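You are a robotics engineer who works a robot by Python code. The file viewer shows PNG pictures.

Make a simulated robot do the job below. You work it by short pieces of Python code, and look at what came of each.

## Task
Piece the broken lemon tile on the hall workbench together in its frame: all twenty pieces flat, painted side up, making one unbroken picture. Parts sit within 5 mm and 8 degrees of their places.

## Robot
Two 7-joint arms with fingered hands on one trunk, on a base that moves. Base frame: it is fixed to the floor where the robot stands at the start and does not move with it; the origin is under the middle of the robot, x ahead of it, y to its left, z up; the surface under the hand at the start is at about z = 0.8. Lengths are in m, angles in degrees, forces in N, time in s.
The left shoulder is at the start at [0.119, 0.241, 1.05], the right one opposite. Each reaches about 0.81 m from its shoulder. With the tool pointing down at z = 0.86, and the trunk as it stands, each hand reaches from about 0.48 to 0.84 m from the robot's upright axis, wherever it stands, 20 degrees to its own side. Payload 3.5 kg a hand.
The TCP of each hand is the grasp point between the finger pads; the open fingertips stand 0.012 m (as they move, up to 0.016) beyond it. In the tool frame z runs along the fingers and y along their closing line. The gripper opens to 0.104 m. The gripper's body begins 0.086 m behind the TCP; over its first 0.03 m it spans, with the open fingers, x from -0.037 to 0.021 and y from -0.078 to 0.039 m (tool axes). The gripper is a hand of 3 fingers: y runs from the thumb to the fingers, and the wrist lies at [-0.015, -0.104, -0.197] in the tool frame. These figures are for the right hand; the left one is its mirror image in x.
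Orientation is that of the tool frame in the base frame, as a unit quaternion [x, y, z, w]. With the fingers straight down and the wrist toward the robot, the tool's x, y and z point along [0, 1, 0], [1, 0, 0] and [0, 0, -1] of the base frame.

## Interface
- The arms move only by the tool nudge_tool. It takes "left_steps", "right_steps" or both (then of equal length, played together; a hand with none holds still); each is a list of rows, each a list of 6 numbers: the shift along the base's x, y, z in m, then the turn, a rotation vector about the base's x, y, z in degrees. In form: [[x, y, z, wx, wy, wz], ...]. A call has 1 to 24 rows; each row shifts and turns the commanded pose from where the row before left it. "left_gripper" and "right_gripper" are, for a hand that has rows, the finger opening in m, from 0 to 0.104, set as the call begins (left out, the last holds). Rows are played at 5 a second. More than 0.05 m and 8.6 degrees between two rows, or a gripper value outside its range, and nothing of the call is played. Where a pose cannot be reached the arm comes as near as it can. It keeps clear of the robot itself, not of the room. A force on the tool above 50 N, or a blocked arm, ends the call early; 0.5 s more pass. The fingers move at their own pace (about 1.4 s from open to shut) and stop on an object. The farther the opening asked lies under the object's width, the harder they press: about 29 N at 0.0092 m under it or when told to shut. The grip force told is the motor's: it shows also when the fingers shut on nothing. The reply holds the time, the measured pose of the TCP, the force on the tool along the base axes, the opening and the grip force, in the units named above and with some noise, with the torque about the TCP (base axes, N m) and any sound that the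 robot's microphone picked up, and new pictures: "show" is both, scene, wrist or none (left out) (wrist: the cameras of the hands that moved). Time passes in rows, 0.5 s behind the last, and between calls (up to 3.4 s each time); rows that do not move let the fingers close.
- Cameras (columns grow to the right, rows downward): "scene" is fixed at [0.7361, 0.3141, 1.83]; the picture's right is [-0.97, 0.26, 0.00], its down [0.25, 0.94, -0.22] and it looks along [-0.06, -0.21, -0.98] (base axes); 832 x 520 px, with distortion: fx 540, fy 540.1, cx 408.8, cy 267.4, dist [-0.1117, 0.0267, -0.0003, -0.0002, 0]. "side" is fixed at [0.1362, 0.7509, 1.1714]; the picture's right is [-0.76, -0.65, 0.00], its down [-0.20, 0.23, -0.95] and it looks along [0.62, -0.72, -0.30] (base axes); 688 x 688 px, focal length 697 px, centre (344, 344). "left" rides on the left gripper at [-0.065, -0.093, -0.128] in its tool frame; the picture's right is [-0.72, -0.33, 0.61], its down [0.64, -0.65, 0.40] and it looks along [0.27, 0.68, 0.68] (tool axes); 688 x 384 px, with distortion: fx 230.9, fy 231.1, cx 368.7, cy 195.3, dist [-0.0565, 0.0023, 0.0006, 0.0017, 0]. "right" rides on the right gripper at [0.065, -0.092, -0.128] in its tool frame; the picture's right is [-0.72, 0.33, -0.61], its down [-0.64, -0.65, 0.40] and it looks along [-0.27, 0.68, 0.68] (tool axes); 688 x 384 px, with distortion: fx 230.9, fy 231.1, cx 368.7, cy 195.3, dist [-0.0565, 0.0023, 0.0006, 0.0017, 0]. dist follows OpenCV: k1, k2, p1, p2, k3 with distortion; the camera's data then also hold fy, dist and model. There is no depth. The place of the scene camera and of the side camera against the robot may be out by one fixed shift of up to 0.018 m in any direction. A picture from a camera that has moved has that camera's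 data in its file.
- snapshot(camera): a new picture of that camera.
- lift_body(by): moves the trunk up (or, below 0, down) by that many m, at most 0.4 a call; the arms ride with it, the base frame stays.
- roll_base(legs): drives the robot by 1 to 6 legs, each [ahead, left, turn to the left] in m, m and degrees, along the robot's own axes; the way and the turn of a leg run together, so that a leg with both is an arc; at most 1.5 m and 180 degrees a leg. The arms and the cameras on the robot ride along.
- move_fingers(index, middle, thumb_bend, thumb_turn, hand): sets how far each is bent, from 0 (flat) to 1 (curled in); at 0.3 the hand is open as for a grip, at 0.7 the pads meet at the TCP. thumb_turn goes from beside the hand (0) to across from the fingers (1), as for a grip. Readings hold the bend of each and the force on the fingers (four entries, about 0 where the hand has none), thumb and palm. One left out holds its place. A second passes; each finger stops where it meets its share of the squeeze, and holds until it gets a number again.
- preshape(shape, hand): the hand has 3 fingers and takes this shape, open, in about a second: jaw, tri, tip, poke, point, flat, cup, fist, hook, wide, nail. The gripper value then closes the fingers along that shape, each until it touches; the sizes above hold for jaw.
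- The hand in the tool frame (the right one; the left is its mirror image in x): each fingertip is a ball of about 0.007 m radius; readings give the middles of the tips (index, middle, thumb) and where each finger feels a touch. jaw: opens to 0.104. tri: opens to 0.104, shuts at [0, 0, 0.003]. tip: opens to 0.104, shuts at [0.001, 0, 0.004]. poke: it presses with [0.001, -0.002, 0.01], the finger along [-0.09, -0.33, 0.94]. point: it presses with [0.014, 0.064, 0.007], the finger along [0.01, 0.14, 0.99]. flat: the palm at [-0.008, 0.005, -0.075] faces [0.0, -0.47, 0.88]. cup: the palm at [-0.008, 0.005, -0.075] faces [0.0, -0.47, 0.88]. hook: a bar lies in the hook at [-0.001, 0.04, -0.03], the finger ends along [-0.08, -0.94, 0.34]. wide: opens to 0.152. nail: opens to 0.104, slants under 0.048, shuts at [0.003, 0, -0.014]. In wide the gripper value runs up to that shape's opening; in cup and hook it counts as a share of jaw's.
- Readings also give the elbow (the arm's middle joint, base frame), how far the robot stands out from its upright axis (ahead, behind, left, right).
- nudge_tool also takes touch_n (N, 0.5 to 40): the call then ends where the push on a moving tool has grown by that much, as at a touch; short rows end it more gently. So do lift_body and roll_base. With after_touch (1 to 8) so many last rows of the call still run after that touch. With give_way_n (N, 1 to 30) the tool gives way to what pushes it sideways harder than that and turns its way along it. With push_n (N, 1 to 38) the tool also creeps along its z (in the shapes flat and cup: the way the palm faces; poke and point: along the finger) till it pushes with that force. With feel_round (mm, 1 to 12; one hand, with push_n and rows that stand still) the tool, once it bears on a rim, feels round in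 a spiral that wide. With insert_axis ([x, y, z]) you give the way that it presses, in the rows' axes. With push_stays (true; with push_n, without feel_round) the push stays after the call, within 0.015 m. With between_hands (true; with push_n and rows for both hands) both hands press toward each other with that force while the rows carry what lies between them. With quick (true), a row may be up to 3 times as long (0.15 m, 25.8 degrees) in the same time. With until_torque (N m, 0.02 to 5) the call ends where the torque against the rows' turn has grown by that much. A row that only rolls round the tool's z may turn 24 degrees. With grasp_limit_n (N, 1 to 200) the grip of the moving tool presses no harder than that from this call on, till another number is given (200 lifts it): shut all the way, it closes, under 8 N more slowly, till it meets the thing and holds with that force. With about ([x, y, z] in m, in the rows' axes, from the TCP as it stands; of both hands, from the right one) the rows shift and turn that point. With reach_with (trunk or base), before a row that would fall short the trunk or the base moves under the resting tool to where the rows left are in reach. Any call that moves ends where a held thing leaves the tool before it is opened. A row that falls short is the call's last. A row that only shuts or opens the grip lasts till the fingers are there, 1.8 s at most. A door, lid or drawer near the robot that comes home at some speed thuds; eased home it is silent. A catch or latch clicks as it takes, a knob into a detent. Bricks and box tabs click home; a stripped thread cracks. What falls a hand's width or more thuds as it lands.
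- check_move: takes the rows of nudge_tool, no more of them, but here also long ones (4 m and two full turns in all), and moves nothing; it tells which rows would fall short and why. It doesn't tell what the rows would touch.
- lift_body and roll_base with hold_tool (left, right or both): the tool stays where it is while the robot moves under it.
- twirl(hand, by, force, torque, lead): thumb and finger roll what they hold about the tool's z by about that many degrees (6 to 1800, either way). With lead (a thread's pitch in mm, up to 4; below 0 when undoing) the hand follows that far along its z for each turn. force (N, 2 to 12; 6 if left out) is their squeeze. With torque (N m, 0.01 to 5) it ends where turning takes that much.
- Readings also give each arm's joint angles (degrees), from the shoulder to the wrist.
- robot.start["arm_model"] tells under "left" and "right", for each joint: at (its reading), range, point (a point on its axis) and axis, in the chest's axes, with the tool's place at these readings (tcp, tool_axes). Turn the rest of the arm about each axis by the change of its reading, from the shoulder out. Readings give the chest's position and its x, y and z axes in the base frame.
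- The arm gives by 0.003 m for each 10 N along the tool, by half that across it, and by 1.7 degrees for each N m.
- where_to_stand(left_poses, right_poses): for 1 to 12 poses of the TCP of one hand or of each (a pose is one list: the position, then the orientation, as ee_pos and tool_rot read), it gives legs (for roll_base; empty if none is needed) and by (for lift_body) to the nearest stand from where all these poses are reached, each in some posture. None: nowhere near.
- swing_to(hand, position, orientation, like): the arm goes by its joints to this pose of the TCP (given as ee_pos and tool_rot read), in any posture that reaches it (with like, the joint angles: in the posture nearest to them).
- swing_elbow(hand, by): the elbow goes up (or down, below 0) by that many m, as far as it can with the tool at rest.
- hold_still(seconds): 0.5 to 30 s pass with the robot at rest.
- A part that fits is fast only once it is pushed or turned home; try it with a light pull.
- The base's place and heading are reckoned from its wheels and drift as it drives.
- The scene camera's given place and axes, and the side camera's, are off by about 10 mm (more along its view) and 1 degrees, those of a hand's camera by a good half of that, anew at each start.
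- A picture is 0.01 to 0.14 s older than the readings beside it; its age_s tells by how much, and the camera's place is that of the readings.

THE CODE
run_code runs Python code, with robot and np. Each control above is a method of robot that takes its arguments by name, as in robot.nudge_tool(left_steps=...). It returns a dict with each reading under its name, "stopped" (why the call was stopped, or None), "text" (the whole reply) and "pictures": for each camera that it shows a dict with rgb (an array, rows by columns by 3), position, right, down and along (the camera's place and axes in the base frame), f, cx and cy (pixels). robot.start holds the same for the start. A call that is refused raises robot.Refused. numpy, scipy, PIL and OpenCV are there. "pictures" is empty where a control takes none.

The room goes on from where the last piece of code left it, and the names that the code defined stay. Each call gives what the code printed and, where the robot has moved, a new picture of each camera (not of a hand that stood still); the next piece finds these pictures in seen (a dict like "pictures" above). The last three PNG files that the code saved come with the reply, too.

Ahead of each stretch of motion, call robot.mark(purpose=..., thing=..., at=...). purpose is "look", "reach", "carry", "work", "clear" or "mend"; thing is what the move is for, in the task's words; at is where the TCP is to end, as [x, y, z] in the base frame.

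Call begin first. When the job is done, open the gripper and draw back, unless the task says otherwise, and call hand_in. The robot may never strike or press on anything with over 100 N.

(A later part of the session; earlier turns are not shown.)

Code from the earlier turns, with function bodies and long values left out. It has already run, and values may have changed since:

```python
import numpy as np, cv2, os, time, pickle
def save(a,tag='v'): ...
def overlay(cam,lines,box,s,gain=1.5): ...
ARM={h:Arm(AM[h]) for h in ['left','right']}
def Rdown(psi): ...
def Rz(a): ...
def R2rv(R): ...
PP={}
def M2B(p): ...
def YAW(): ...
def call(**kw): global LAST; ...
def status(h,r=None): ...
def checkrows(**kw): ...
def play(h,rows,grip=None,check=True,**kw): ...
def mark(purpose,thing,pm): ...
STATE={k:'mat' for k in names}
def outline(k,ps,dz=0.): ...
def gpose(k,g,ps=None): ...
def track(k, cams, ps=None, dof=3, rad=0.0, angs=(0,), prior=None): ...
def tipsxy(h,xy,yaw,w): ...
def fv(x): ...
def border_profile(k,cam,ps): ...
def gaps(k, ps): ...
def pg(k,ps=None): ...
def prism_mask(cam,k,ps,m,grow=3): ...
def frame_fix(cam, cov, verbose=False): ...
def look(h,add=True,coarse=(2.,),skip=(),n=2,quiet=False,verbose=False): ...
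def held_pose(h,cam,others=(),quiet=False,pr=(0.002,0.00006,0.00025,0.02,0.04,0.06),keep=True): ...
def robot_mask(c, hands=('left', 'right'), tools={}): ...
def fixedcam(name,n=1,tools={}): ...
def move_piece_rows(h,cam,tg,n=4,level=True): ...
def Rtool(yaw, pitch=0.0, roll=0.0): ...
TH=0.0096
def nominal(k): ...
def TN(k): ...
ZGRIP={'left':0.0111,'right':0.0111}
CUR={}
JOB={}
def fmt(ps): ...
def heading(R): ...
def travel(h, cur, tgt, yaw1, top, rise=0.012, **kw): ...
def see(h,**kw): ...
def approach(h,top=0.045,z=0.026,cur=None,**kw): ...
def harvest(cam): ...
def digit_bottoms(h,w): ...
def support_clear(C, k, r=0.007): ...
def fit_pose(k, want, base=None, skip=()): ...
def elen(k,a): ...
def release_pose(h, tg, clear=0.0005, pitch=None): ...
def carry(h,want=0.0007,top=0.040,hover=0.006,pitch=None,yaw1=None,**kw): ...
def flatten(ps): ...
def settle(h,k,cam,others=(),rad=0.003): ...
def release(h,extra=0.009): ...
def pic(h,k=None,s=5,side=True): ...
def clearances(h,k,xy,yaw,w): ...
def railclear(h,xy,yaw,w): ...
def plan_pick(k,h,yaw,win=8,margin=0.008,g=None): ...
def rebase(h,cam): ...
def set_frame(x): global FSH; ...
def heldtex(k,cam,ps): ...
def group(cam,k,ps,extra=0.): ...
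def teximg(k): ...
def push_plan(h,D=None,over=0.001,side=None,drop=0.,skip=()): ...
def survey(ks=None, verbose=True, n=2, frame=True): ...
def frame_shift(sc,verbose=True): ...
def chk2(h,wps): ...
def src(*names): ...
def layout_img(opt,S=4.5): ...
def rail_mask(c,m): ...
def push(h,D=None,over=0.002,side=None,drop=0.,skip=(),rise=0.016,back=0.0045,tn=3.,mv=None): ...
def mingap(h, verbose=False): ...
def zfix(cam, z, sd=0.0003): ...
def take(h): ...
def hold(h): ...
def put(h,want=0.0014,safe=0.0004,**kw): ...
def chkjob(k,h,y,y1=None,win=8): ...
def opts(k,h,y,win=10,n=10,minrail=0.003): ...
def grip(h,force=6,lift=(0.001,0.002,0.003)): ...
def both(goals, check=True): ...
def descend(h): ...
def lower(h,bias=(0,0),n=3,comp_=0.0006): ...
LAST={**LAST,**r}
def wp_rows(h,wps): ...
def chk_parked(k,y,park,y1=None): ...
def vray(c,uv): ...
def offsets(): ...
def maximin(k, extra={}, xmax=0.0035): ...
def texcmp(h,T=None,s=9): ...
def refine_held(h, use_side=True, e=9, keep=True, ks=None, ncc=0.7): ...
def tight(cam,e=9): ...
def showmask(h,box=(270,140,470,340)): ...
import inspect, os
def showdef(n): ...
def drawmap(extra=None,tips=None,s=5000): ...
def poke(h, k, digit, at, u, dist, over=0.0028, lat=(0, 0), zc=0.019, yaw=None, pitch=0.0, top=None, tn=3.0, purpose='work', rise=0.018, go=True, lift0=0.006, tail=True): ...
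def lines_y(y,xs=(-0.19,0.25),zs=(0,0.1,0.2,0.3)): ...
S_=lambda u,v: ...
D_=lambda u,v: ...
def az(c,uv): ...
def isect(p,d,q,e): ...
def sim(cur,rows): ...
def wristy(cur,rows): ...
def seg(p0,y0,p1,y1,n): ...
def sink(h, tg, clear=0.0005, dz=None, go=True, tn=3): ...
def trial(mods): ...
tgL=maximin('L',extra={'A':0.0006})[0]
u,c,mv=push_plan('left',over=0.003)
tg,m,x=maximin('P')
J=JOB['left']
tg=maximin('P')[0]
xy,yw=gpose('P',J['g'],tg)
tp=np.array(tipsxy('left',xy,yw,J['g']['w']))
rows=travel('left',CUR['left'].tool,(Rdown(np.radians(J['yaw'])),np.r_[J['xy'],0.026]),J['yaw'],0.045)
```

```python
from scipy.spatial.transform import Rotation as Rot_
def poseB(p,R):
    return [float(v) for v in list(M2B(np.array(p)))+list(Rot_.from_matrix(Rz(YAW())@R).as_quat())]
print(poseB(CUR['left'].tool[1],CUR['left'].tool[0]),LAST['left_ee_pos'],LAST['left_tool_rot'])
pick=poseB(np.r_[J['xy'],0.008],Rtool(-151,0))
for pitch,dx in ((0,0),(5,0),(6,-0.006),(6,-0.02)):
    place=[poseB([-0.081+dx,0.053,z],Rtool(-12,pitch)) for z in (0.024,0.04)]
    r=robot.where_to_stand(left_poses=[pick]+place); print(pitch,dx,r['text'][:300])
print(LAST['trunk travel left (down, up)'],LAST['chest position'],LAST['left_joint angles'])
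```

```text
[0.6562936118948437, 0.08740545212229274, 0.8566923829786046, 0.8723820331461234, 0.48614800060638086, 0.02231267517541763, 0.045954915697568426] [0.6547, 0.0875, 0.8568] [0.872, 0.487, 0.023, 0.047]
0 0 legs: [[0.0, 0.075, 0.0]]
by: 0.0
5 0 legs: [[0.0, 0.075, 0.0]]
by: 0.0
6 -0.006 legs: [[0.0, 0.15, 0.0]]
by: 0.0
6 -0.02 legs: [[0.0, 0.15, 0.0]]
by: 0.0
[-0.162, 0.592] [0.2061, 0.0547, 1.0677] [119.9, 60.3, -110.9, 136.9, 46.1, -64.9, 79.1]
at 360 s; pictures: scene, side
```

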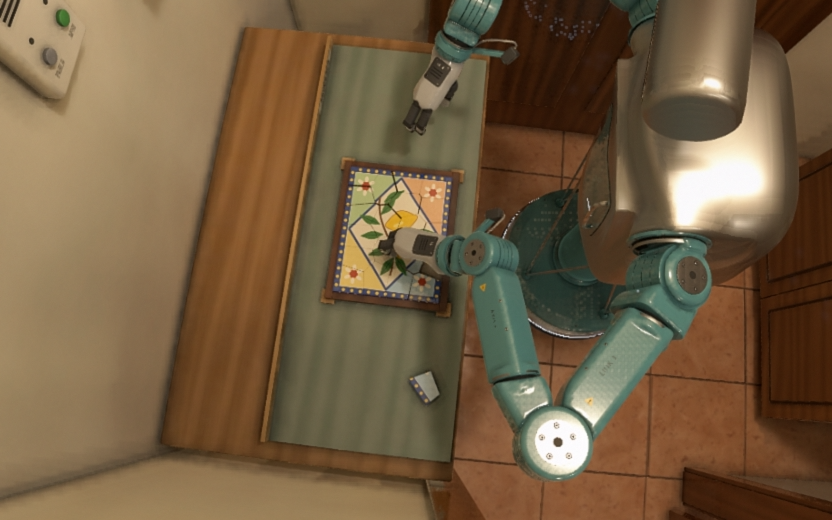

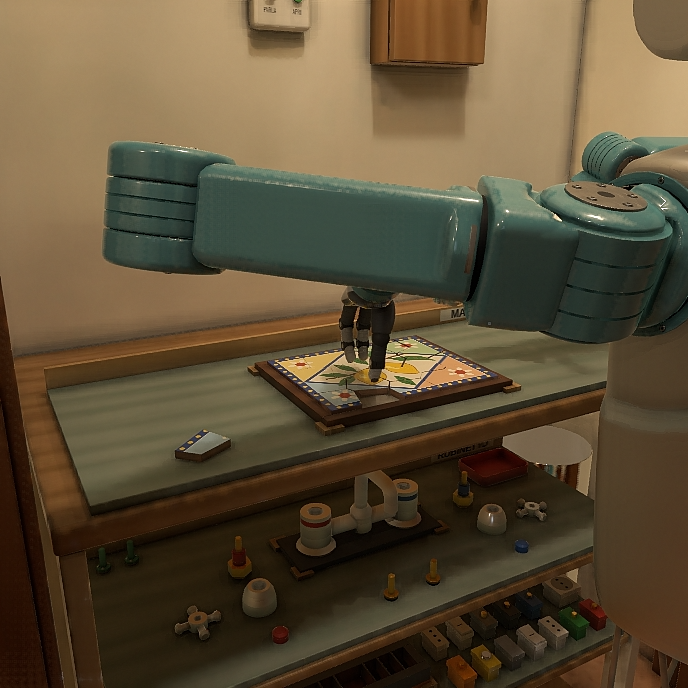

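```python
A=ARM['left']; print([a for a in dir(A) if not a.startswith('__')])
cp=np.array(LAST['chest position']); cR=np.array(LAST['chest axes']).T
q0=np.radians(LAST['left_joint angles'])
o=A.fk(q0); print(type(o),[np.shape(x) for x in o]); print(cp+cR@o[0],LAST['left_ee_pos'])
def chest_at(dz,dp):
    hd=np.arctan2(cR[1,0],cR[0,0]); p0=np.degrees(np.arcsin(-cR[2,0])); p1=p0+dp
    R=Rot_.from_euler('yz',[p1,np.degrees(hd)],degrees=True).as_matrix()
    dx=0.363*(np.sin(np.radians(p1))-np.sin(np.radians(p0)))
    return cp+[dx*np.cos(hd),dx*np.sin(hd),dz],R
def follow(poses,dz,dp,q):
    c,R=chest_at(dz,dp); out=[]
    for Rm,pm in poses:
        pb=M2B(pm); Rb=Rz(YAW())@Rm
        res=A.ik(R.T@(pb-c),R.T@Rb,q,it=60,margin=0.03); q=res[0] if isinstance(res,tuple) else res
        f=A.fk(q); e=np.linalg.norm(c+R@f[0]-pb); ea=np.degrees(np.linalg.norm(R2rv(R@f[1]@Rb.T)))
        out.append((q.copy(),e,ea))
    return out
cur=CUR['left'].tool
way1=sim(cur,travel('left',cur,(Rdown(np.radians(-151)),np.r_[J['xy'],0.01]),-151,0.045))
way2=[(Rtool(-151+139*u,5*u),np.r_[J['xy']*(1-u)+np.array([-0.083,0.053])*u,0.04]) for u in np.linspace(0,1,20)]+[(Rtool(-12,5),np.array([-0.083,0.053,0.024]))]
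for dz,dp in ((0,0),(0.05,0),(0.05,-2),(0.08,0),(0.08,-3),(0.11,0),(0.11,-4)):
    out=follow(way1+way2,dz,dp,q0.copy()); n=len(way1)
    print(dz,dp,'max err %.1f mm %.1f deg'%(max(o[1] for o in out)*1e3,max(o[2] for o in out)),'pick',np.degrees(out[n-1][0]).round(0),'place',np.degrees(out[-1][0]).round(0))
```

```text
['K', 'K2', 'Rt', 'at', 'ax', 'fk', 'hi', 'ik', 'lo', 'pt', 'tcp']
<class 'tuple'> [(3,), (3, 3), (7, 3), (7, 3)]
[0.65390846 0.08685079 0.85786094] [0.6547, 0.0875, 0.8568]
0 0 max err 10.0 mm 1.7 deg pick [ 116.   63. -114.   77.  122. -105. -138.] place [101.  67. -95. 142.  44. -70.  72.]
0.05 0 max err 3.9 mm 0.5 deg pick [ 113.   60. -121.   75.  124.  -97. -143.] place [ 110.   64. -118.  142.   28.  -64.   85.]
0.05 -2 max err 0.2 mm 0.0 deg pick [ 110.   58. -121.   71.  124.  -98. -145.] place [ 111.   62. -121.  140.   28.  -62.   86.]
0.08 0 max err 0.1 mm 0.0 deg pick [ 112.   58. -126.   72.  126.  -92. -146.] place [ 107.   62. -123.  140.   20.  -62.   90.]
0.08 -3 max err 0.1 mm 0.0 deg pick [ 106.   55. -123.   66.  126.  -94. -148.] place [ 104.   61. -121.  136.   23.  -60.   88.]
0.11 0 max err 0.1 mm 0.0 deg pick [ 106.   56. -124.   69.  125.  -90. -148.] place [  96.   62. -117.  136.   15.  -61.   89.]
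0.11 -4 max err 0.1 mm 0.0 deg pick [  97.   52. -118.   60.  125.  -94. -151.] place [  91.   60. -114.  131.   18.  -59.   86.]
at 360 s; pictures: none, as the robot has not moved
```

```python
mark('reach',TN('P'),np.r_[J['xy'],ZGRIP['left']])
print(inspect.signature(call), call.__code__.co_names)
r=robot.lift_body(by=0.10,hold_tool='left'); LAST.update(r); print(r['stopped'],r['chest position'],r['chest axes'],r['trunk travel left (down, up)'])
see('left'); see('right'); status('left'); status('right')
print(chkjob('P','left',-151,-12))
```

```text
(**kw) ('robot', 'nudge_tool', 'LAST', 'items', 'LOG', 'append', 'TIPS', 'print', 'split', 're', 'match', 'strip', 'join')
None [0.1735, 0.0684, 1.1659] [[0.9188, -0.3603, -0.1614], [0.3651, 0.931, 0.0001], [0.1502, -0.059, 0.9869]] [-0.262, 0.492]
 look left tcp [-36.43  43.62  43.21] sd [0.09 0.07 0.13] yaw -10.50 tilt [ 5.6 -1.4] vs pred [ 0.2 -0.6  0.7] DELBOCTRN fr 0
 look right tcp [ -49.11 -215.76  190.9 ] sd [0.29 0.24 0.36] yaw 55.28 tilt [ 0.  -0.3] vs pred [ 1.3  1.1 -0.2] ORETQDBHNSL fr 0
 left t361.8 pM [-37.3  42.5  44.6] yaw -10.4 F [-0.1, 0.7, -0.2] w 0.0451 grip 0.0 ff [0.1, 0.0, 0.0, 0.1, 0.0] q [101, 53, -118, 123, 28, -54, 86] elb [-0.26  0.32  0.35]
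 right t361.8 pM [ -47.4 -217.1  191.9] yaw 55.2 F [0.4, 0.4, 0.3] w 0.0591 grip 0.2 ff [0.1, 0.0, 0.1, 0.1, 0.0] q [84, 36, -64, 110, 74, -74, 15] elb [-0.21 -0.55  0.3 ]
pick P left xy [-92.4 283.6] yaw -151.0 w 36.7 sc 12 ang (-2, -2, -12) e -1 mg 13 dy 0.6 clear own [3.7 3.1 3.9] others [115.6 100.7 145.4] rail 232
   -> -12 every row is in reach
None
at 362 s; pictures: scene, right, side
```

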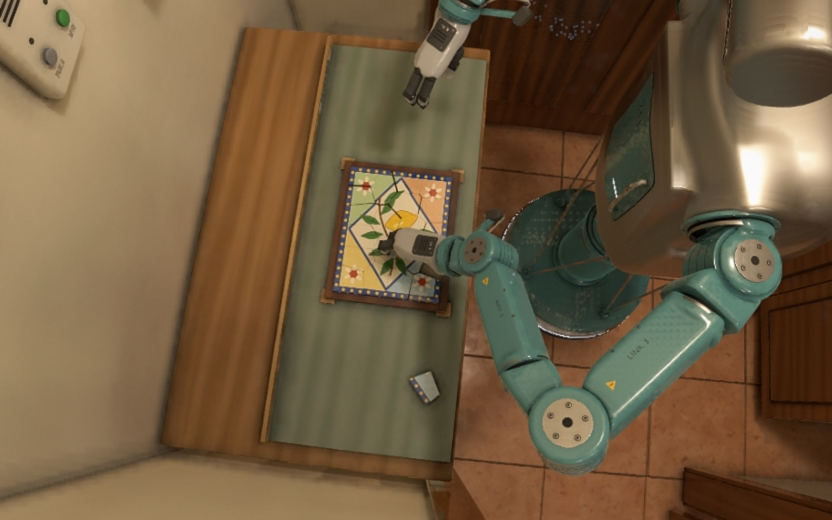

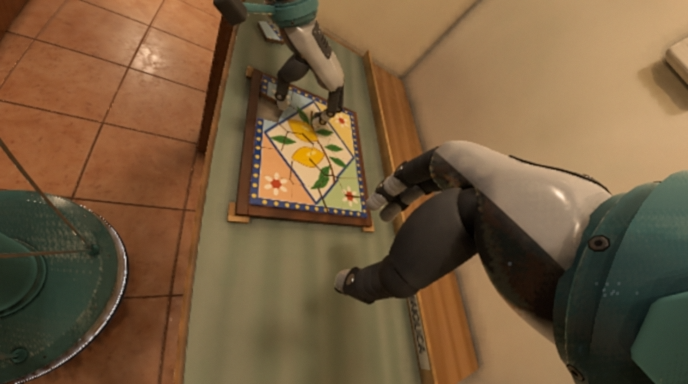

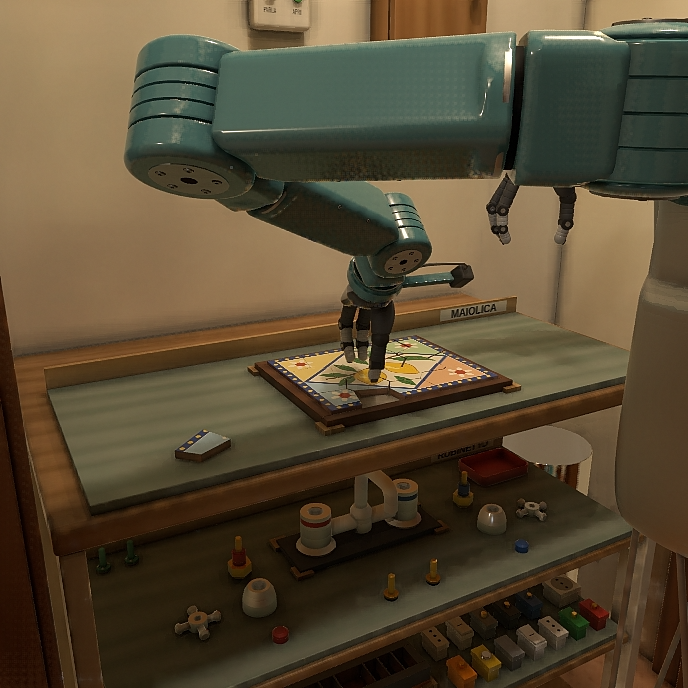

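```python
h='left'; J=plan_pick('P',h,-151,win=1,margin=0.008)
rows=travel(h,CUR[h].tool,(Rdown(np.radians(J['yaw'])),np.r_[J['xy'],0.026]),J['yaw'],0.045)
mark('reach',TN('P'),np.r_[J['xy'],ZGRIP[h]]); r=play(h,rows); cam=see(h)
ps,_,gg=track('P',[cam]); print('  piece off by',((ps[1]-PP['P'][1])*1e3).round(2),[round(g['ncc'],2) for g in gg],'hand off by',((cam.tool[1][:2]-J['xy'])*1e3).round(1)); harvest(cam)
status(h); sc=survey(frame=False); offsets(); tg,m,x=maximin('P'); print(m,x); pg('P',tg)
pic(h)
```

```text
pick P left xy [-92.4 283.6] yaw -151.0 w 36.7 sc 12 ang (-2, -2, -12) e -1 mg 13 dy 0.6 clear own [3.7 3.1 3.9] others [115.6 100.7 145.4] rail 232
  >> left joints allow a turn about the tool's z of: [40.0, -120.0]
 look left tcp [-93.09 284.77  27.45] sd [0.27 0.74 0.53] yaw -151.21 tilt [ 0.1 -0. ] vs pred [0.4 0.5 0. ] JFLAN fr 0
  piece off by [-1.03  0.43  0.  ] [0.69] hand off by [-0.7  1.2]
 left t365.9 pM [-95.3 282.9  27.4] yaw -151.2 F [-0.4, -0.5, -0.4] w 0.0451 grip 0.1 ff [0.1, 0.0, 0.0, 0.0, 0.0] q [94, 52, -110, 58, 120, -99, -148] elb [-0.26  0.31  0.33]
 survey A(0.32 0.10 -0.30|0.96) B(0.03 -0.00 -0.04|0.91) C(0.00 0.00 0.00|0.95) D(0.00 -0.00 0.00|0.97) E(0.01 -0.00 -0.02|0.95) F(0.01 -0.01 -0.01|0.97) G(0.01 -0.03 0.04|0.98) H(0.01 0.00 -0.01|0.95) I(0.06 -0.07 0.10|0.95) J(0.03 0.03 -0.05|0.96) K(0.00 -0.00 -0.00|0.96) L(0.00 0.06 0.29|0.97) M(0.01 0.01 -0.01|0.98) N(0.01 -0.01 -0.01|0.96) O(0.00 -0.03 -0.06|0.96) Q(0.01 -0.00 -0.01|0.98) R(-0.02 -0.04 0.07|0.97) S(0.01 0.01 0.01|0.97) T(0.01 0.02 -0.02|0.96)
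A(1.4,0.9,-1.9°) B(0.2,-2.1,-0.6°) C(1.4,1.1,0.2°) D(-0.8,-0.9,0.4°) E(-0.3,-1.0,0.4°) F(1.4,0.2,-1.0°) G(0.6,2.6,-1.1°) H(0.7,-0.8,-0.4°) I(0.9,1.9,-0.8°) J(1.9,0.6,-1.3°) K(0.9,1.1,-0.4°) L(1.5,-0.7,-1.5°) M(1.1,0.7,-0.2°) N(1.0,1.8,-0.7°) O(-0.8,-0.6,0.1°) Q(1.6,-0.6,-0.5°) R(-1.4,-0.6,-0.0°) S(0.7,1.9,-0.1°) T(0.4,-0.7,-0.5°) 
0.0011136298641968821 [ 0.0009099   0.00066696 -0.        ]
  gaps P {'bottom': [1.11, 1.11], 'C': [1.11, 1.24], 'L': [2.3, 1.11], 'D': [1.72, 1.94]}
at 366 s; pictures: scene, left, side, v_137.png
```

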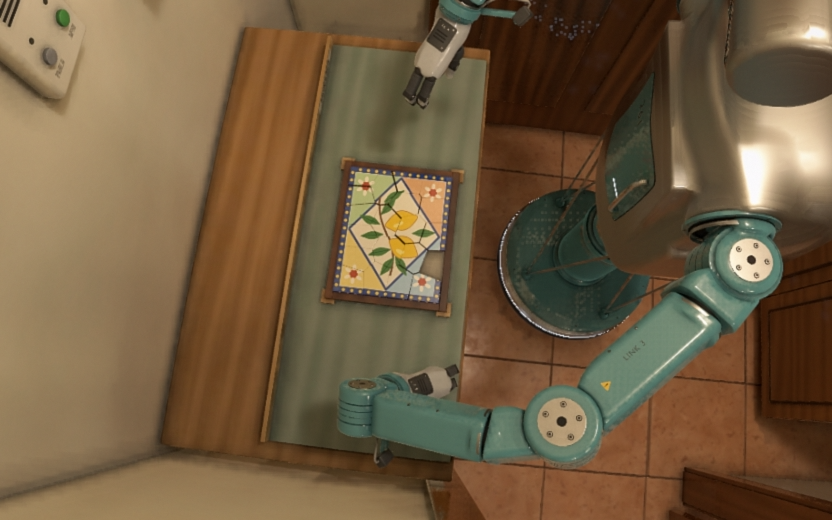

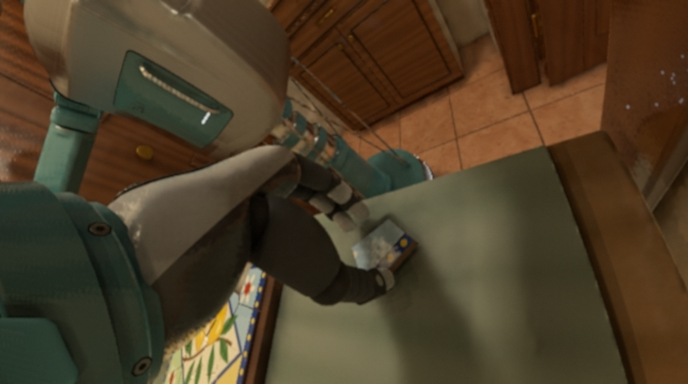

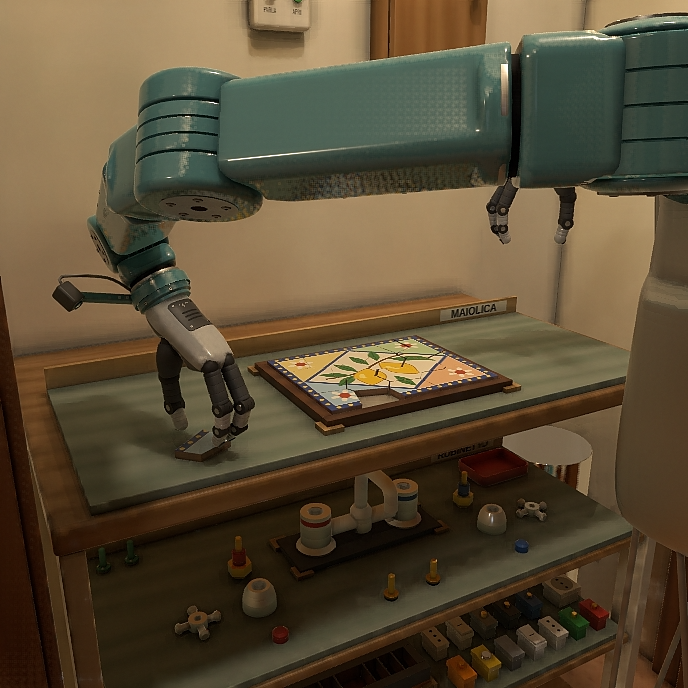

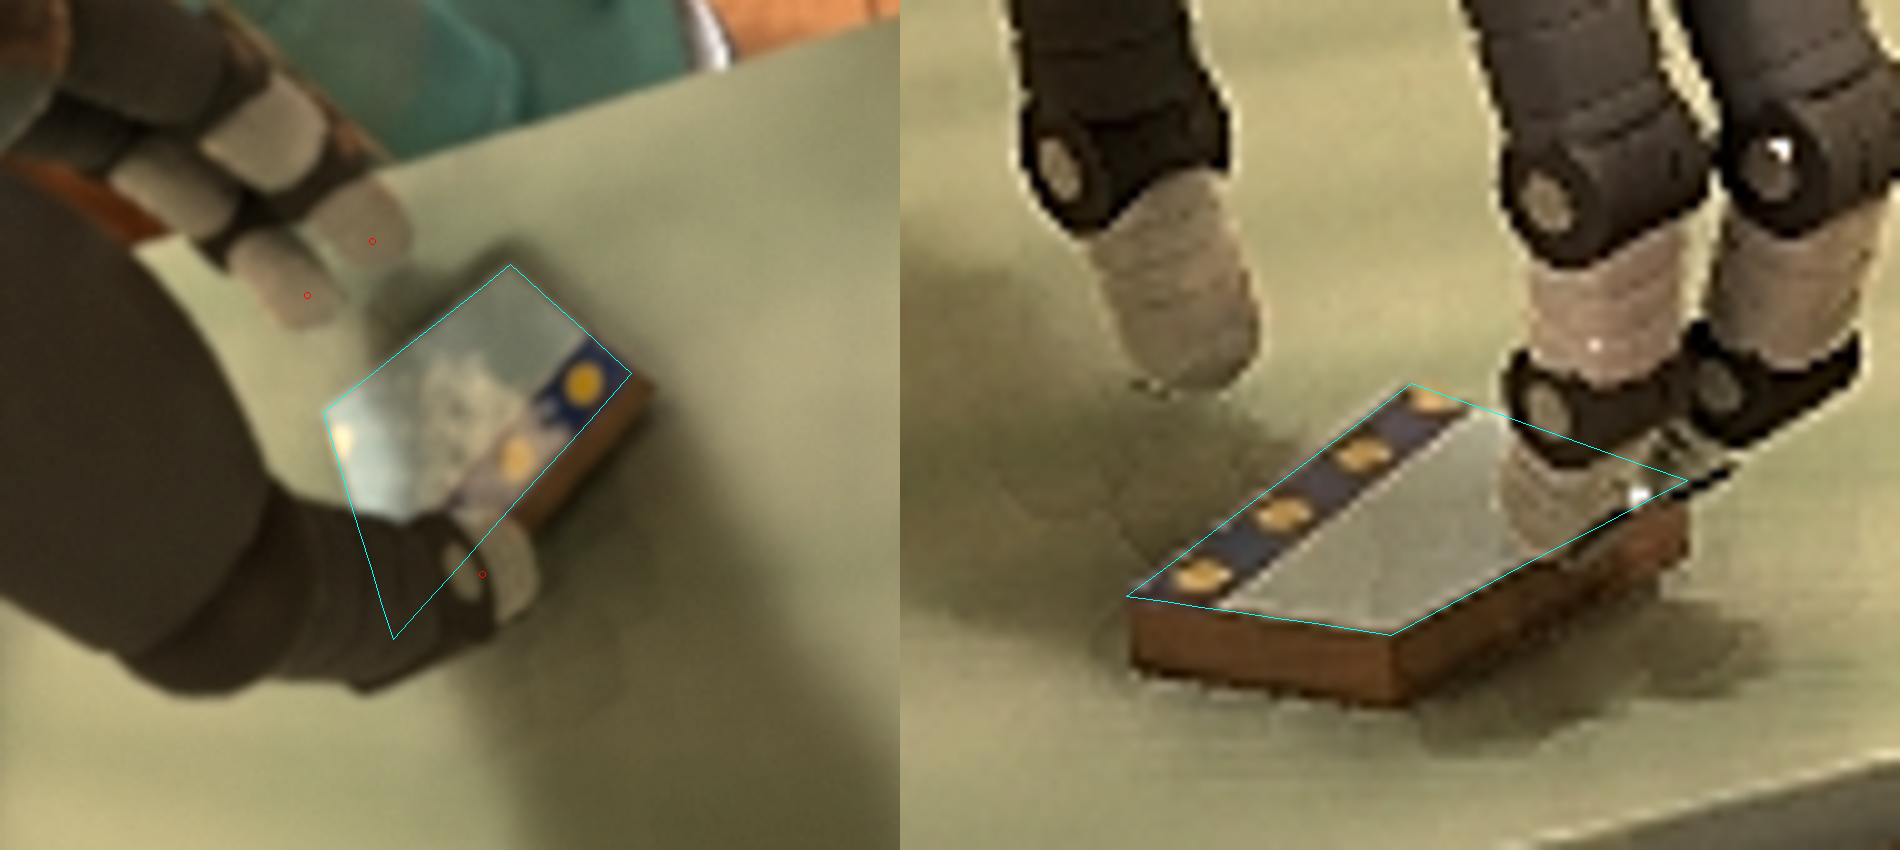

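```python
ok=take('left'); print(ok); status('left'); pic('left')
```

```text
>> left joints allow a turn about the tool's z of: [40.0, -120.0] / a touch in row 7; it went on from row 11
 look left tcp [-91.66 282.45  10.34] sd [0.3  0.8  0.48] yaw -151.18 tilt [0.2 0. ] vs pred [-0.2  0.6 -0.6] CJF fr 0
  down: off [ 0.7 -1.2] ff [0.5, 0.0, 0.1, 0.1, 0.0] touch [[-0.0099, 0.0324, 0.0112], None, None]
  z fixed [-91.66 282.41  10.31]
  >> left joints allow a turn about the tool's z of: [40.0, -120.0]
  grip w 33.7 ff [3.2, 2.7, 0.1, 0.1, 5.9] touch [[-0.0051, 0.017, 0.0044], [0.0109, 0.0182, 0.0032], [0.0007, -0.0193, 0.0026]]
 look left tcp [-91.59 282.31  16.16] sd [0.29 0.73 0.46] yaw -151.09 tilt [0.1 0.1] vs pred [ 0.7  0.6 -0.6] CJF fr 0
 held P xyz [-90.96 282.96  14.69] yaw -140.18 tilt [-0.1 -0.9] slip [-0.07 -0.3   0.16] [ 0.51 -0.66  0.33] ncc [0.98]
  piece in tool [-0.3 -0.9  1.5]
  hold ok tilt 0.8
True
 left t370.4 pM [-92.6 281.1  16.9] yaw -151.1 F [0.3, 0.0, -0.3] w 0.0337 grip 6.0 ff [3.2, 2.7, 0.1, 0.1, 5.9] q [92, 51, -109, 57, 119, -98, -149] elb [-0.26  0.31  0.32]
at 370 s; pictures: scene, left, side, v_138.png
```

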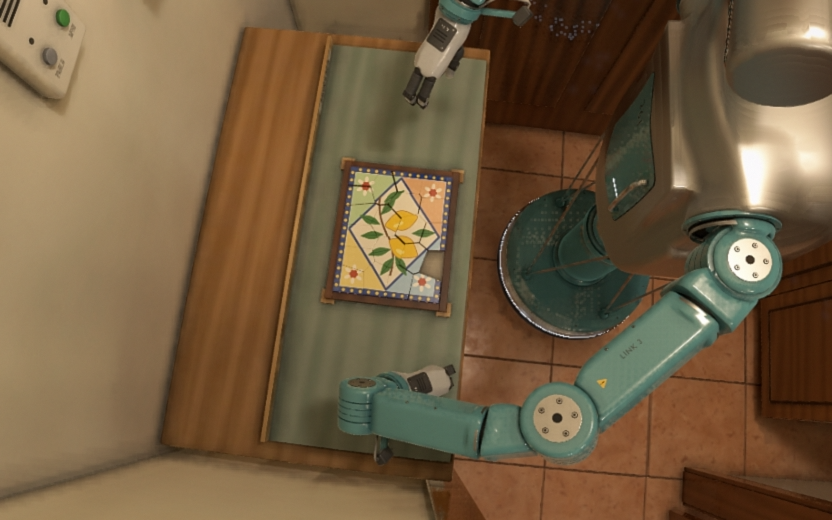

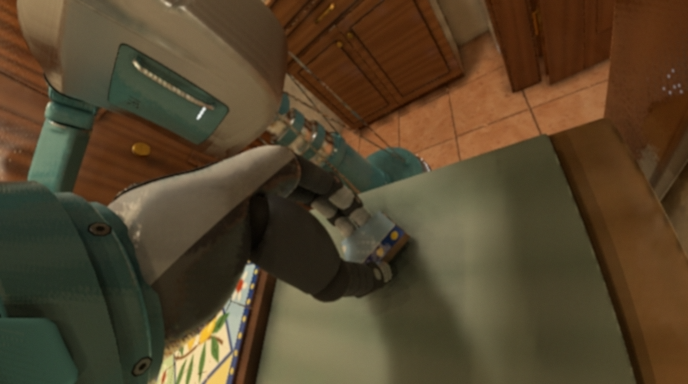

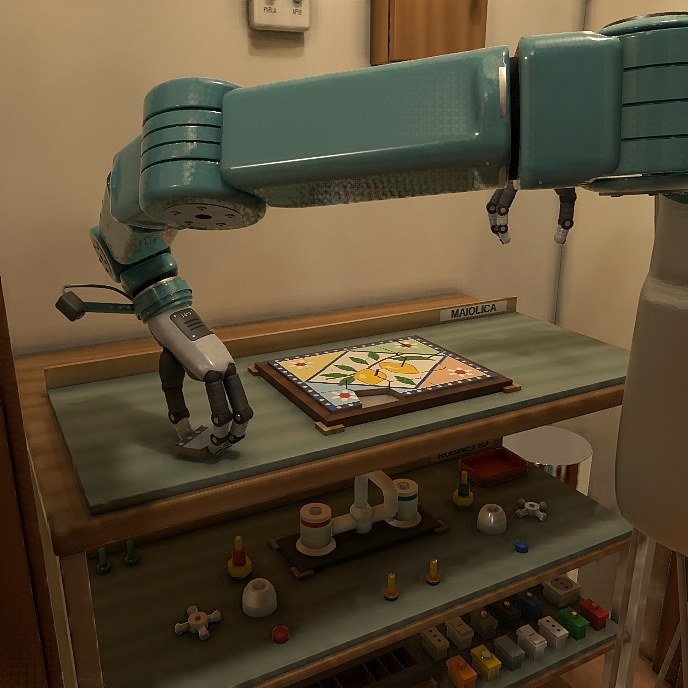

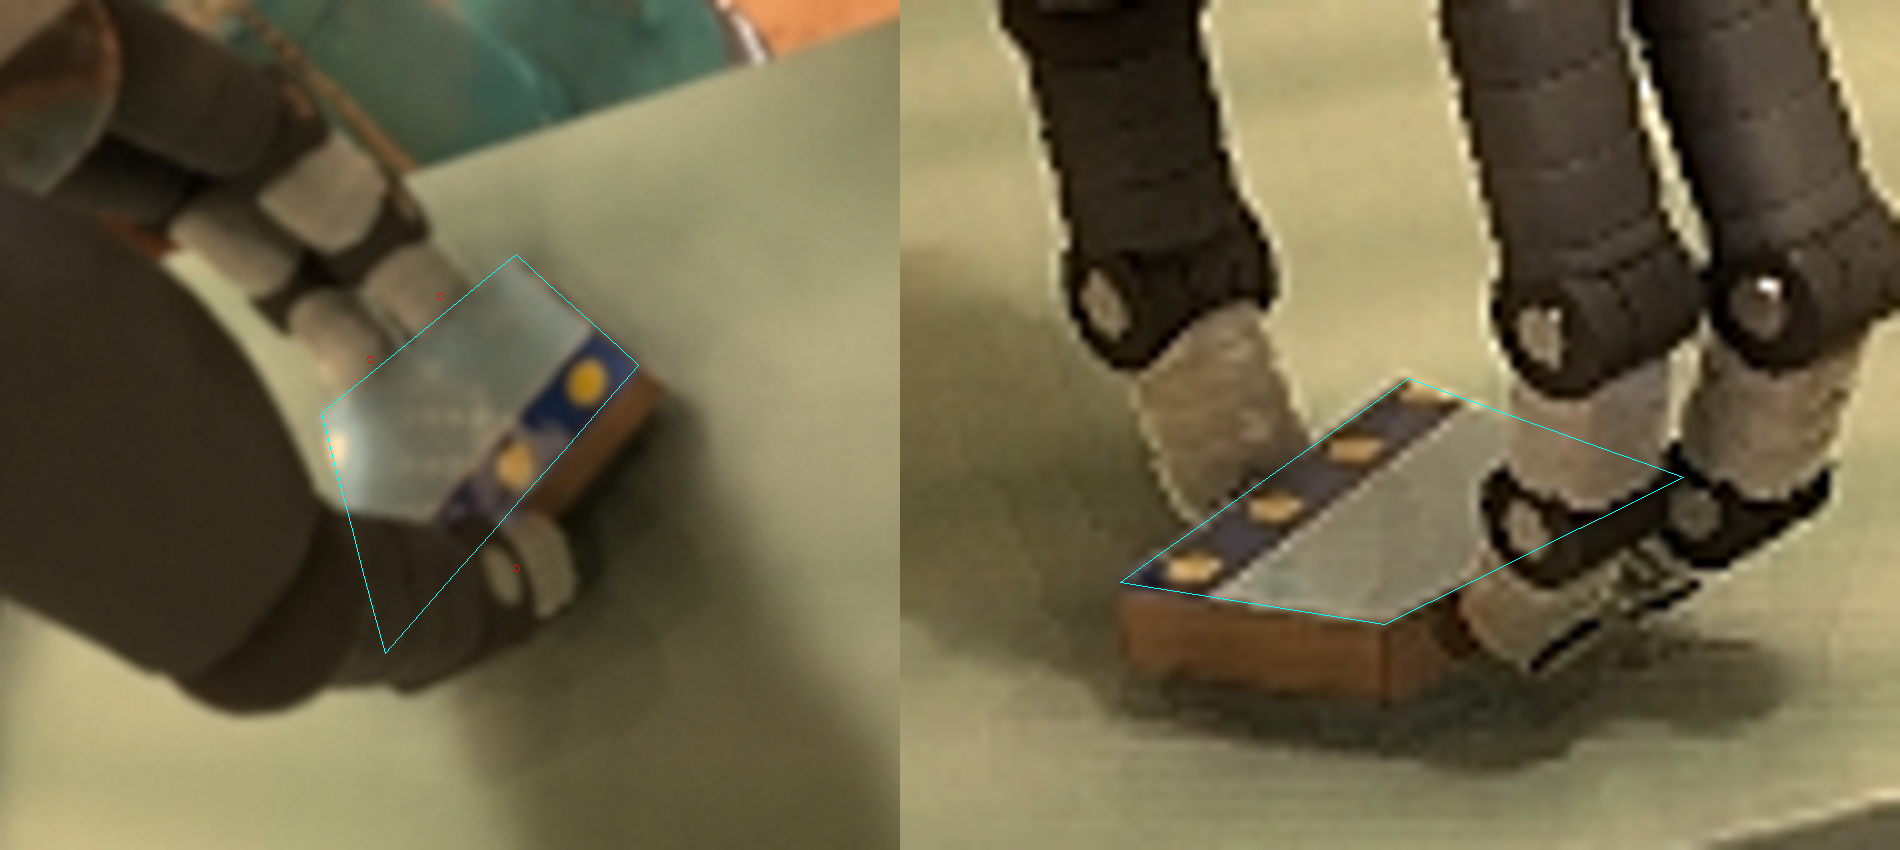

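```python
tgP=maximin('P',extra={'L':0.0006,'C':0.0008})[0]; pg('P',tgP)
want={a:float(v.mean()) for a,v in gaps('P',tgP).items()}; want['*']=0.0013
for p_ in (None,0,3,5):
    tool,ps=release_pose('left',tgP,pitch=p_); print(p_,JOB['left']['pitch'],(JOB['left']['cl']*1e3).round(1),(outline('P',ps,-TH)[:,2]*1e3).round(1))
cam=carry('left',want=want,hover=0.0070,pitch=4.5,yaw1=-12)
status('left'); refine_held('left',False); sink('left',tgP,go=False); pic('left')
```

```text
gaps P {'bottom': [0.76, 0.76], 'C': [1.56, 1.69], 'L': [2.54, 1.36], 'D': [1.38, 1.6]}
None 4.541554891584031 [0.5 0.7 0.7] [15.6 14.7 18.1 18.  15.6]
0 0 [0.5 0.7 4.9] [18.5 18.5 18.5 18.5 18.5]
3 3 [0.5 0.7 2.1] [16.6 16.  18.3 18.2 16.6]
5 5 [0.8 1.  0.5] [15.6 14.6 18.4 18.2 15.6]
  gaps P {'bottom': [0.61, 0.9], 'C': [1.46, 1.8], 'L': [2.42, 1.47], 'D': [1.3, 1.68]}
  release at xyz [-81.82  53.8   26.14] yaw -0.84 tilt [-4.4  0.9] pitch 4.5 digit clearance [0.5 0.7 0.7] end yaw -12
  >> left joints allow a turn about the tool's z of: [40.0, -100.0]
  w 33.7 ff [3.2, 2.6, 0.0, 0.1, 5.8] touch [[-0.005, 0.0176, 0.0036], [0.0105, 0.0172, 0.0041], [0.0012, -0.0205, 0.0033]]
 look left tcp [-81.29  55.11  35.31] sd [0.17 0.09 0.21] yaw -11.48 tilt [ 5.  -0.2] vs pred [-0.4 -1.2  0.2] DEOBTARN fr 0
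 held P xyz [-81.9   55.74  33.7 ] yaw -2.01 tilt [-5.2 -0. ] slip [ 0.74 -0.01  0.08] [-0.47  1.03  1.48] ncc [0.91]
  gaps P {'bottom': [0.4, 1.85], 'C': [-1.01, 0.22], 'L': [2.1, 2.07], 'D': [2.99, 4.01]}
 left t374.6 pM [-82.7  54.7  35.5] yaw -11.5 F [0.5, 0.0, -0.2] w 0.0337 grip 5.8 ff [3.2, 2.6, 0.0, 0.1, 5.8] q [85, 60, -104, 131, 23, -61, 79] elb [-0.3   0.34  0.31]
 refined P xyz [-82.16  55.91  33.64] yaw -2.05 tilt [-5.1  0.1] tool shift [-0.07  0.01  0.15] dT [ 0.1  -0.24  0.19] [ 0.04 -0.13  0.03] A0.93/1489 B0.88/2243 D0.89/2151 E0.85/2444 G0.88/2228 H0.85/1661 I0.86/2763 L0.77/589 N0.91/2354 O0.90/2448 Q0.93/2349 R0.93/1836 S0.84/1605 T0.92/2089 held0.84/1147
  gaps P {'bottom': [0.12, 1.6], 'C': [-1.11, 0.15], 'L': [2.39, 2.39], 'D': [3.16, 4.2]}
  sink [-0.08 -2.09  0.  ] yaw 1.49 dz -7.8 digits [0.5 0.7 0.6] bottom [14.6 14.7 18.4 17.4]
at 375 s; pictures: scene, left, side, v_139.png
```

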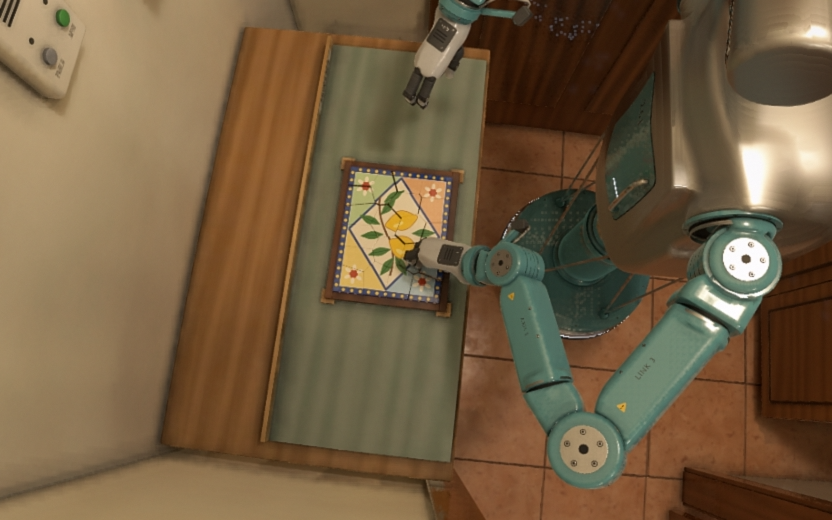

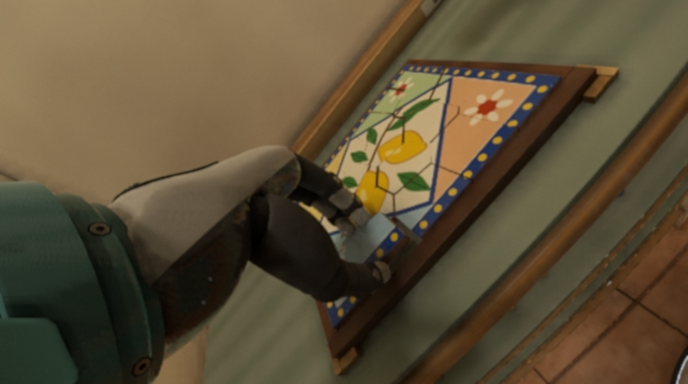

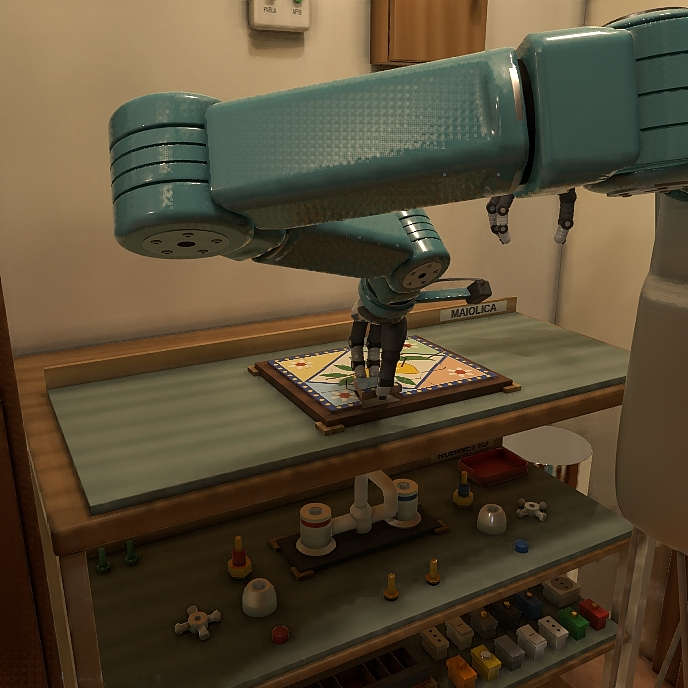

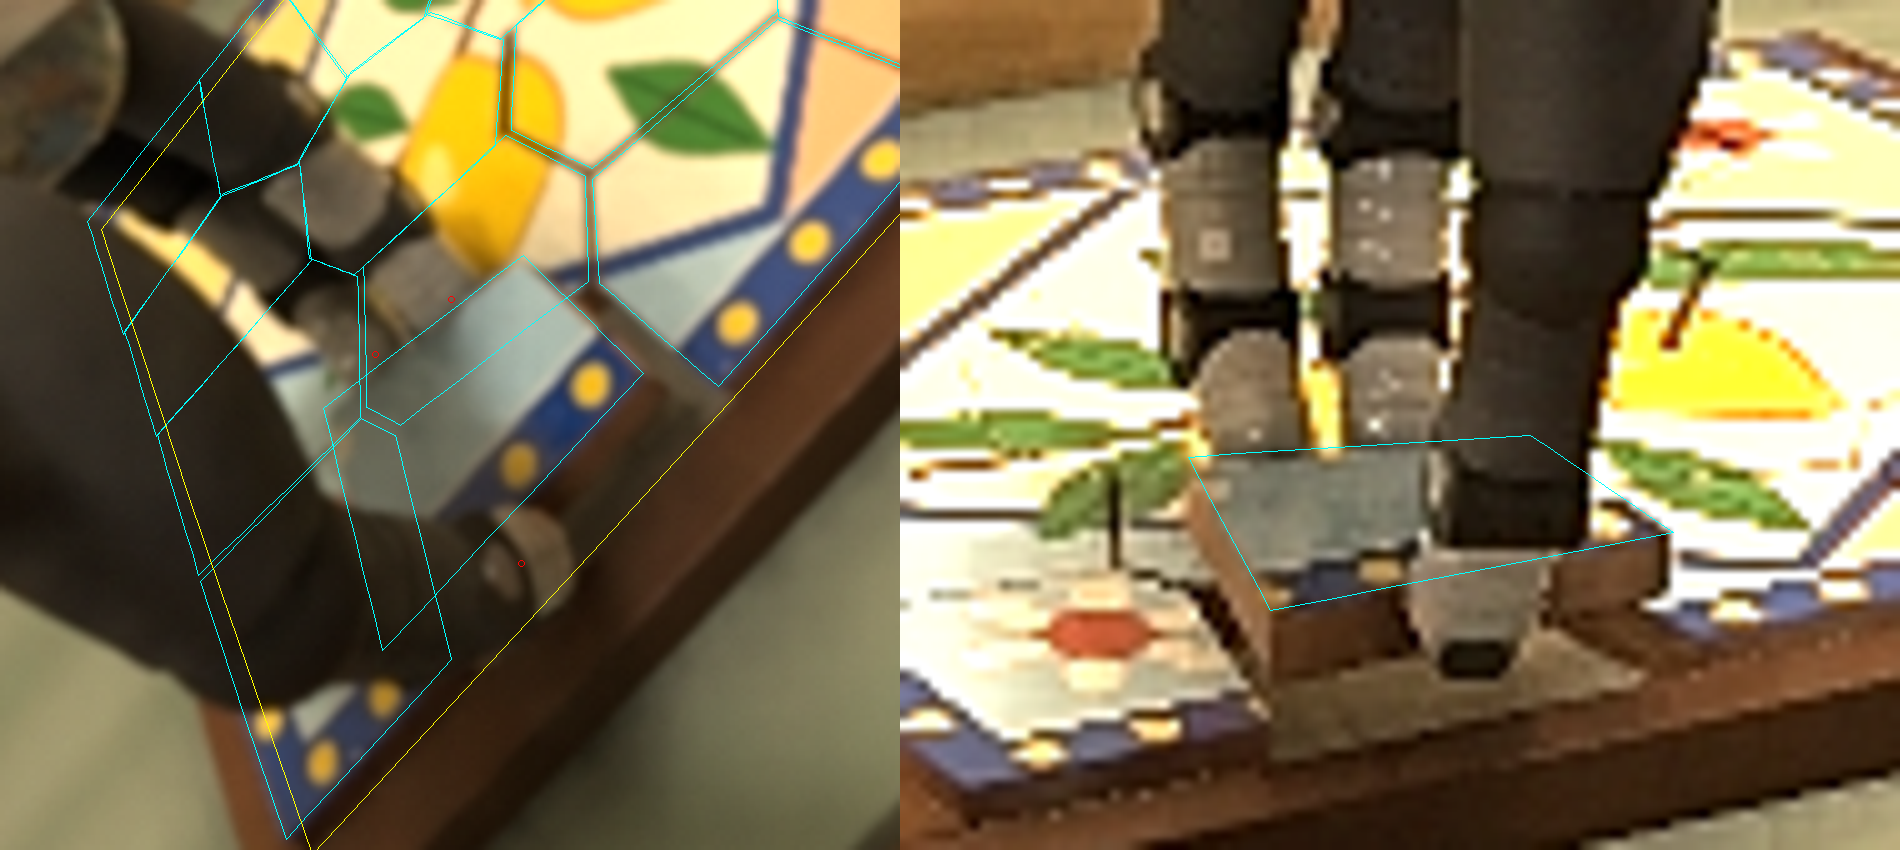

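```python
refine_held('left',True,keep=False)
tools={h:CUR[h].tool for h in CUR}
sd=fixedcam('side',3,tools)
L=[(outline('P',PP['P']),(0,255,255)),(outline('P',PP['P'],-TH),(255,0,255))]+[(outline(k,PP[k]),(255,255,0)) for k in 'CDL']
save(overlay(sd,L,(335,372,420,412),20,gain=2.0))
save(overlay(CUR['left'],L,(325,195,435,300),11,gain=2.0))
```

```text
refined P xyz [-82.23  55.99  33.56] yaw -1.77 tilt [-5.   0.2] tool shift [-0.    0.    0.01] dT [ 0.07 -0.09  0.09] [ 0.11 -0.14 -0.28] A0.93/1491 B0.88/2243 D0.89/2151 E0.85/2444 G0.88/2228 H0.85/1661 I0.86/2763 L0.78/605 N0.91/2354 O0.90/2448 Q0.93/2349 R0.93/1836 S0.84/1605 T0.92/2089 held0.84/1147
  gaps P {'bottom': [0.17, 1.38], 'C': [-1.05, -0.0], 'L': [2.6, 2.38], 'D': [3.3, 4.19]}
at 375 s; pictures: v_140.png, v_141.png
```

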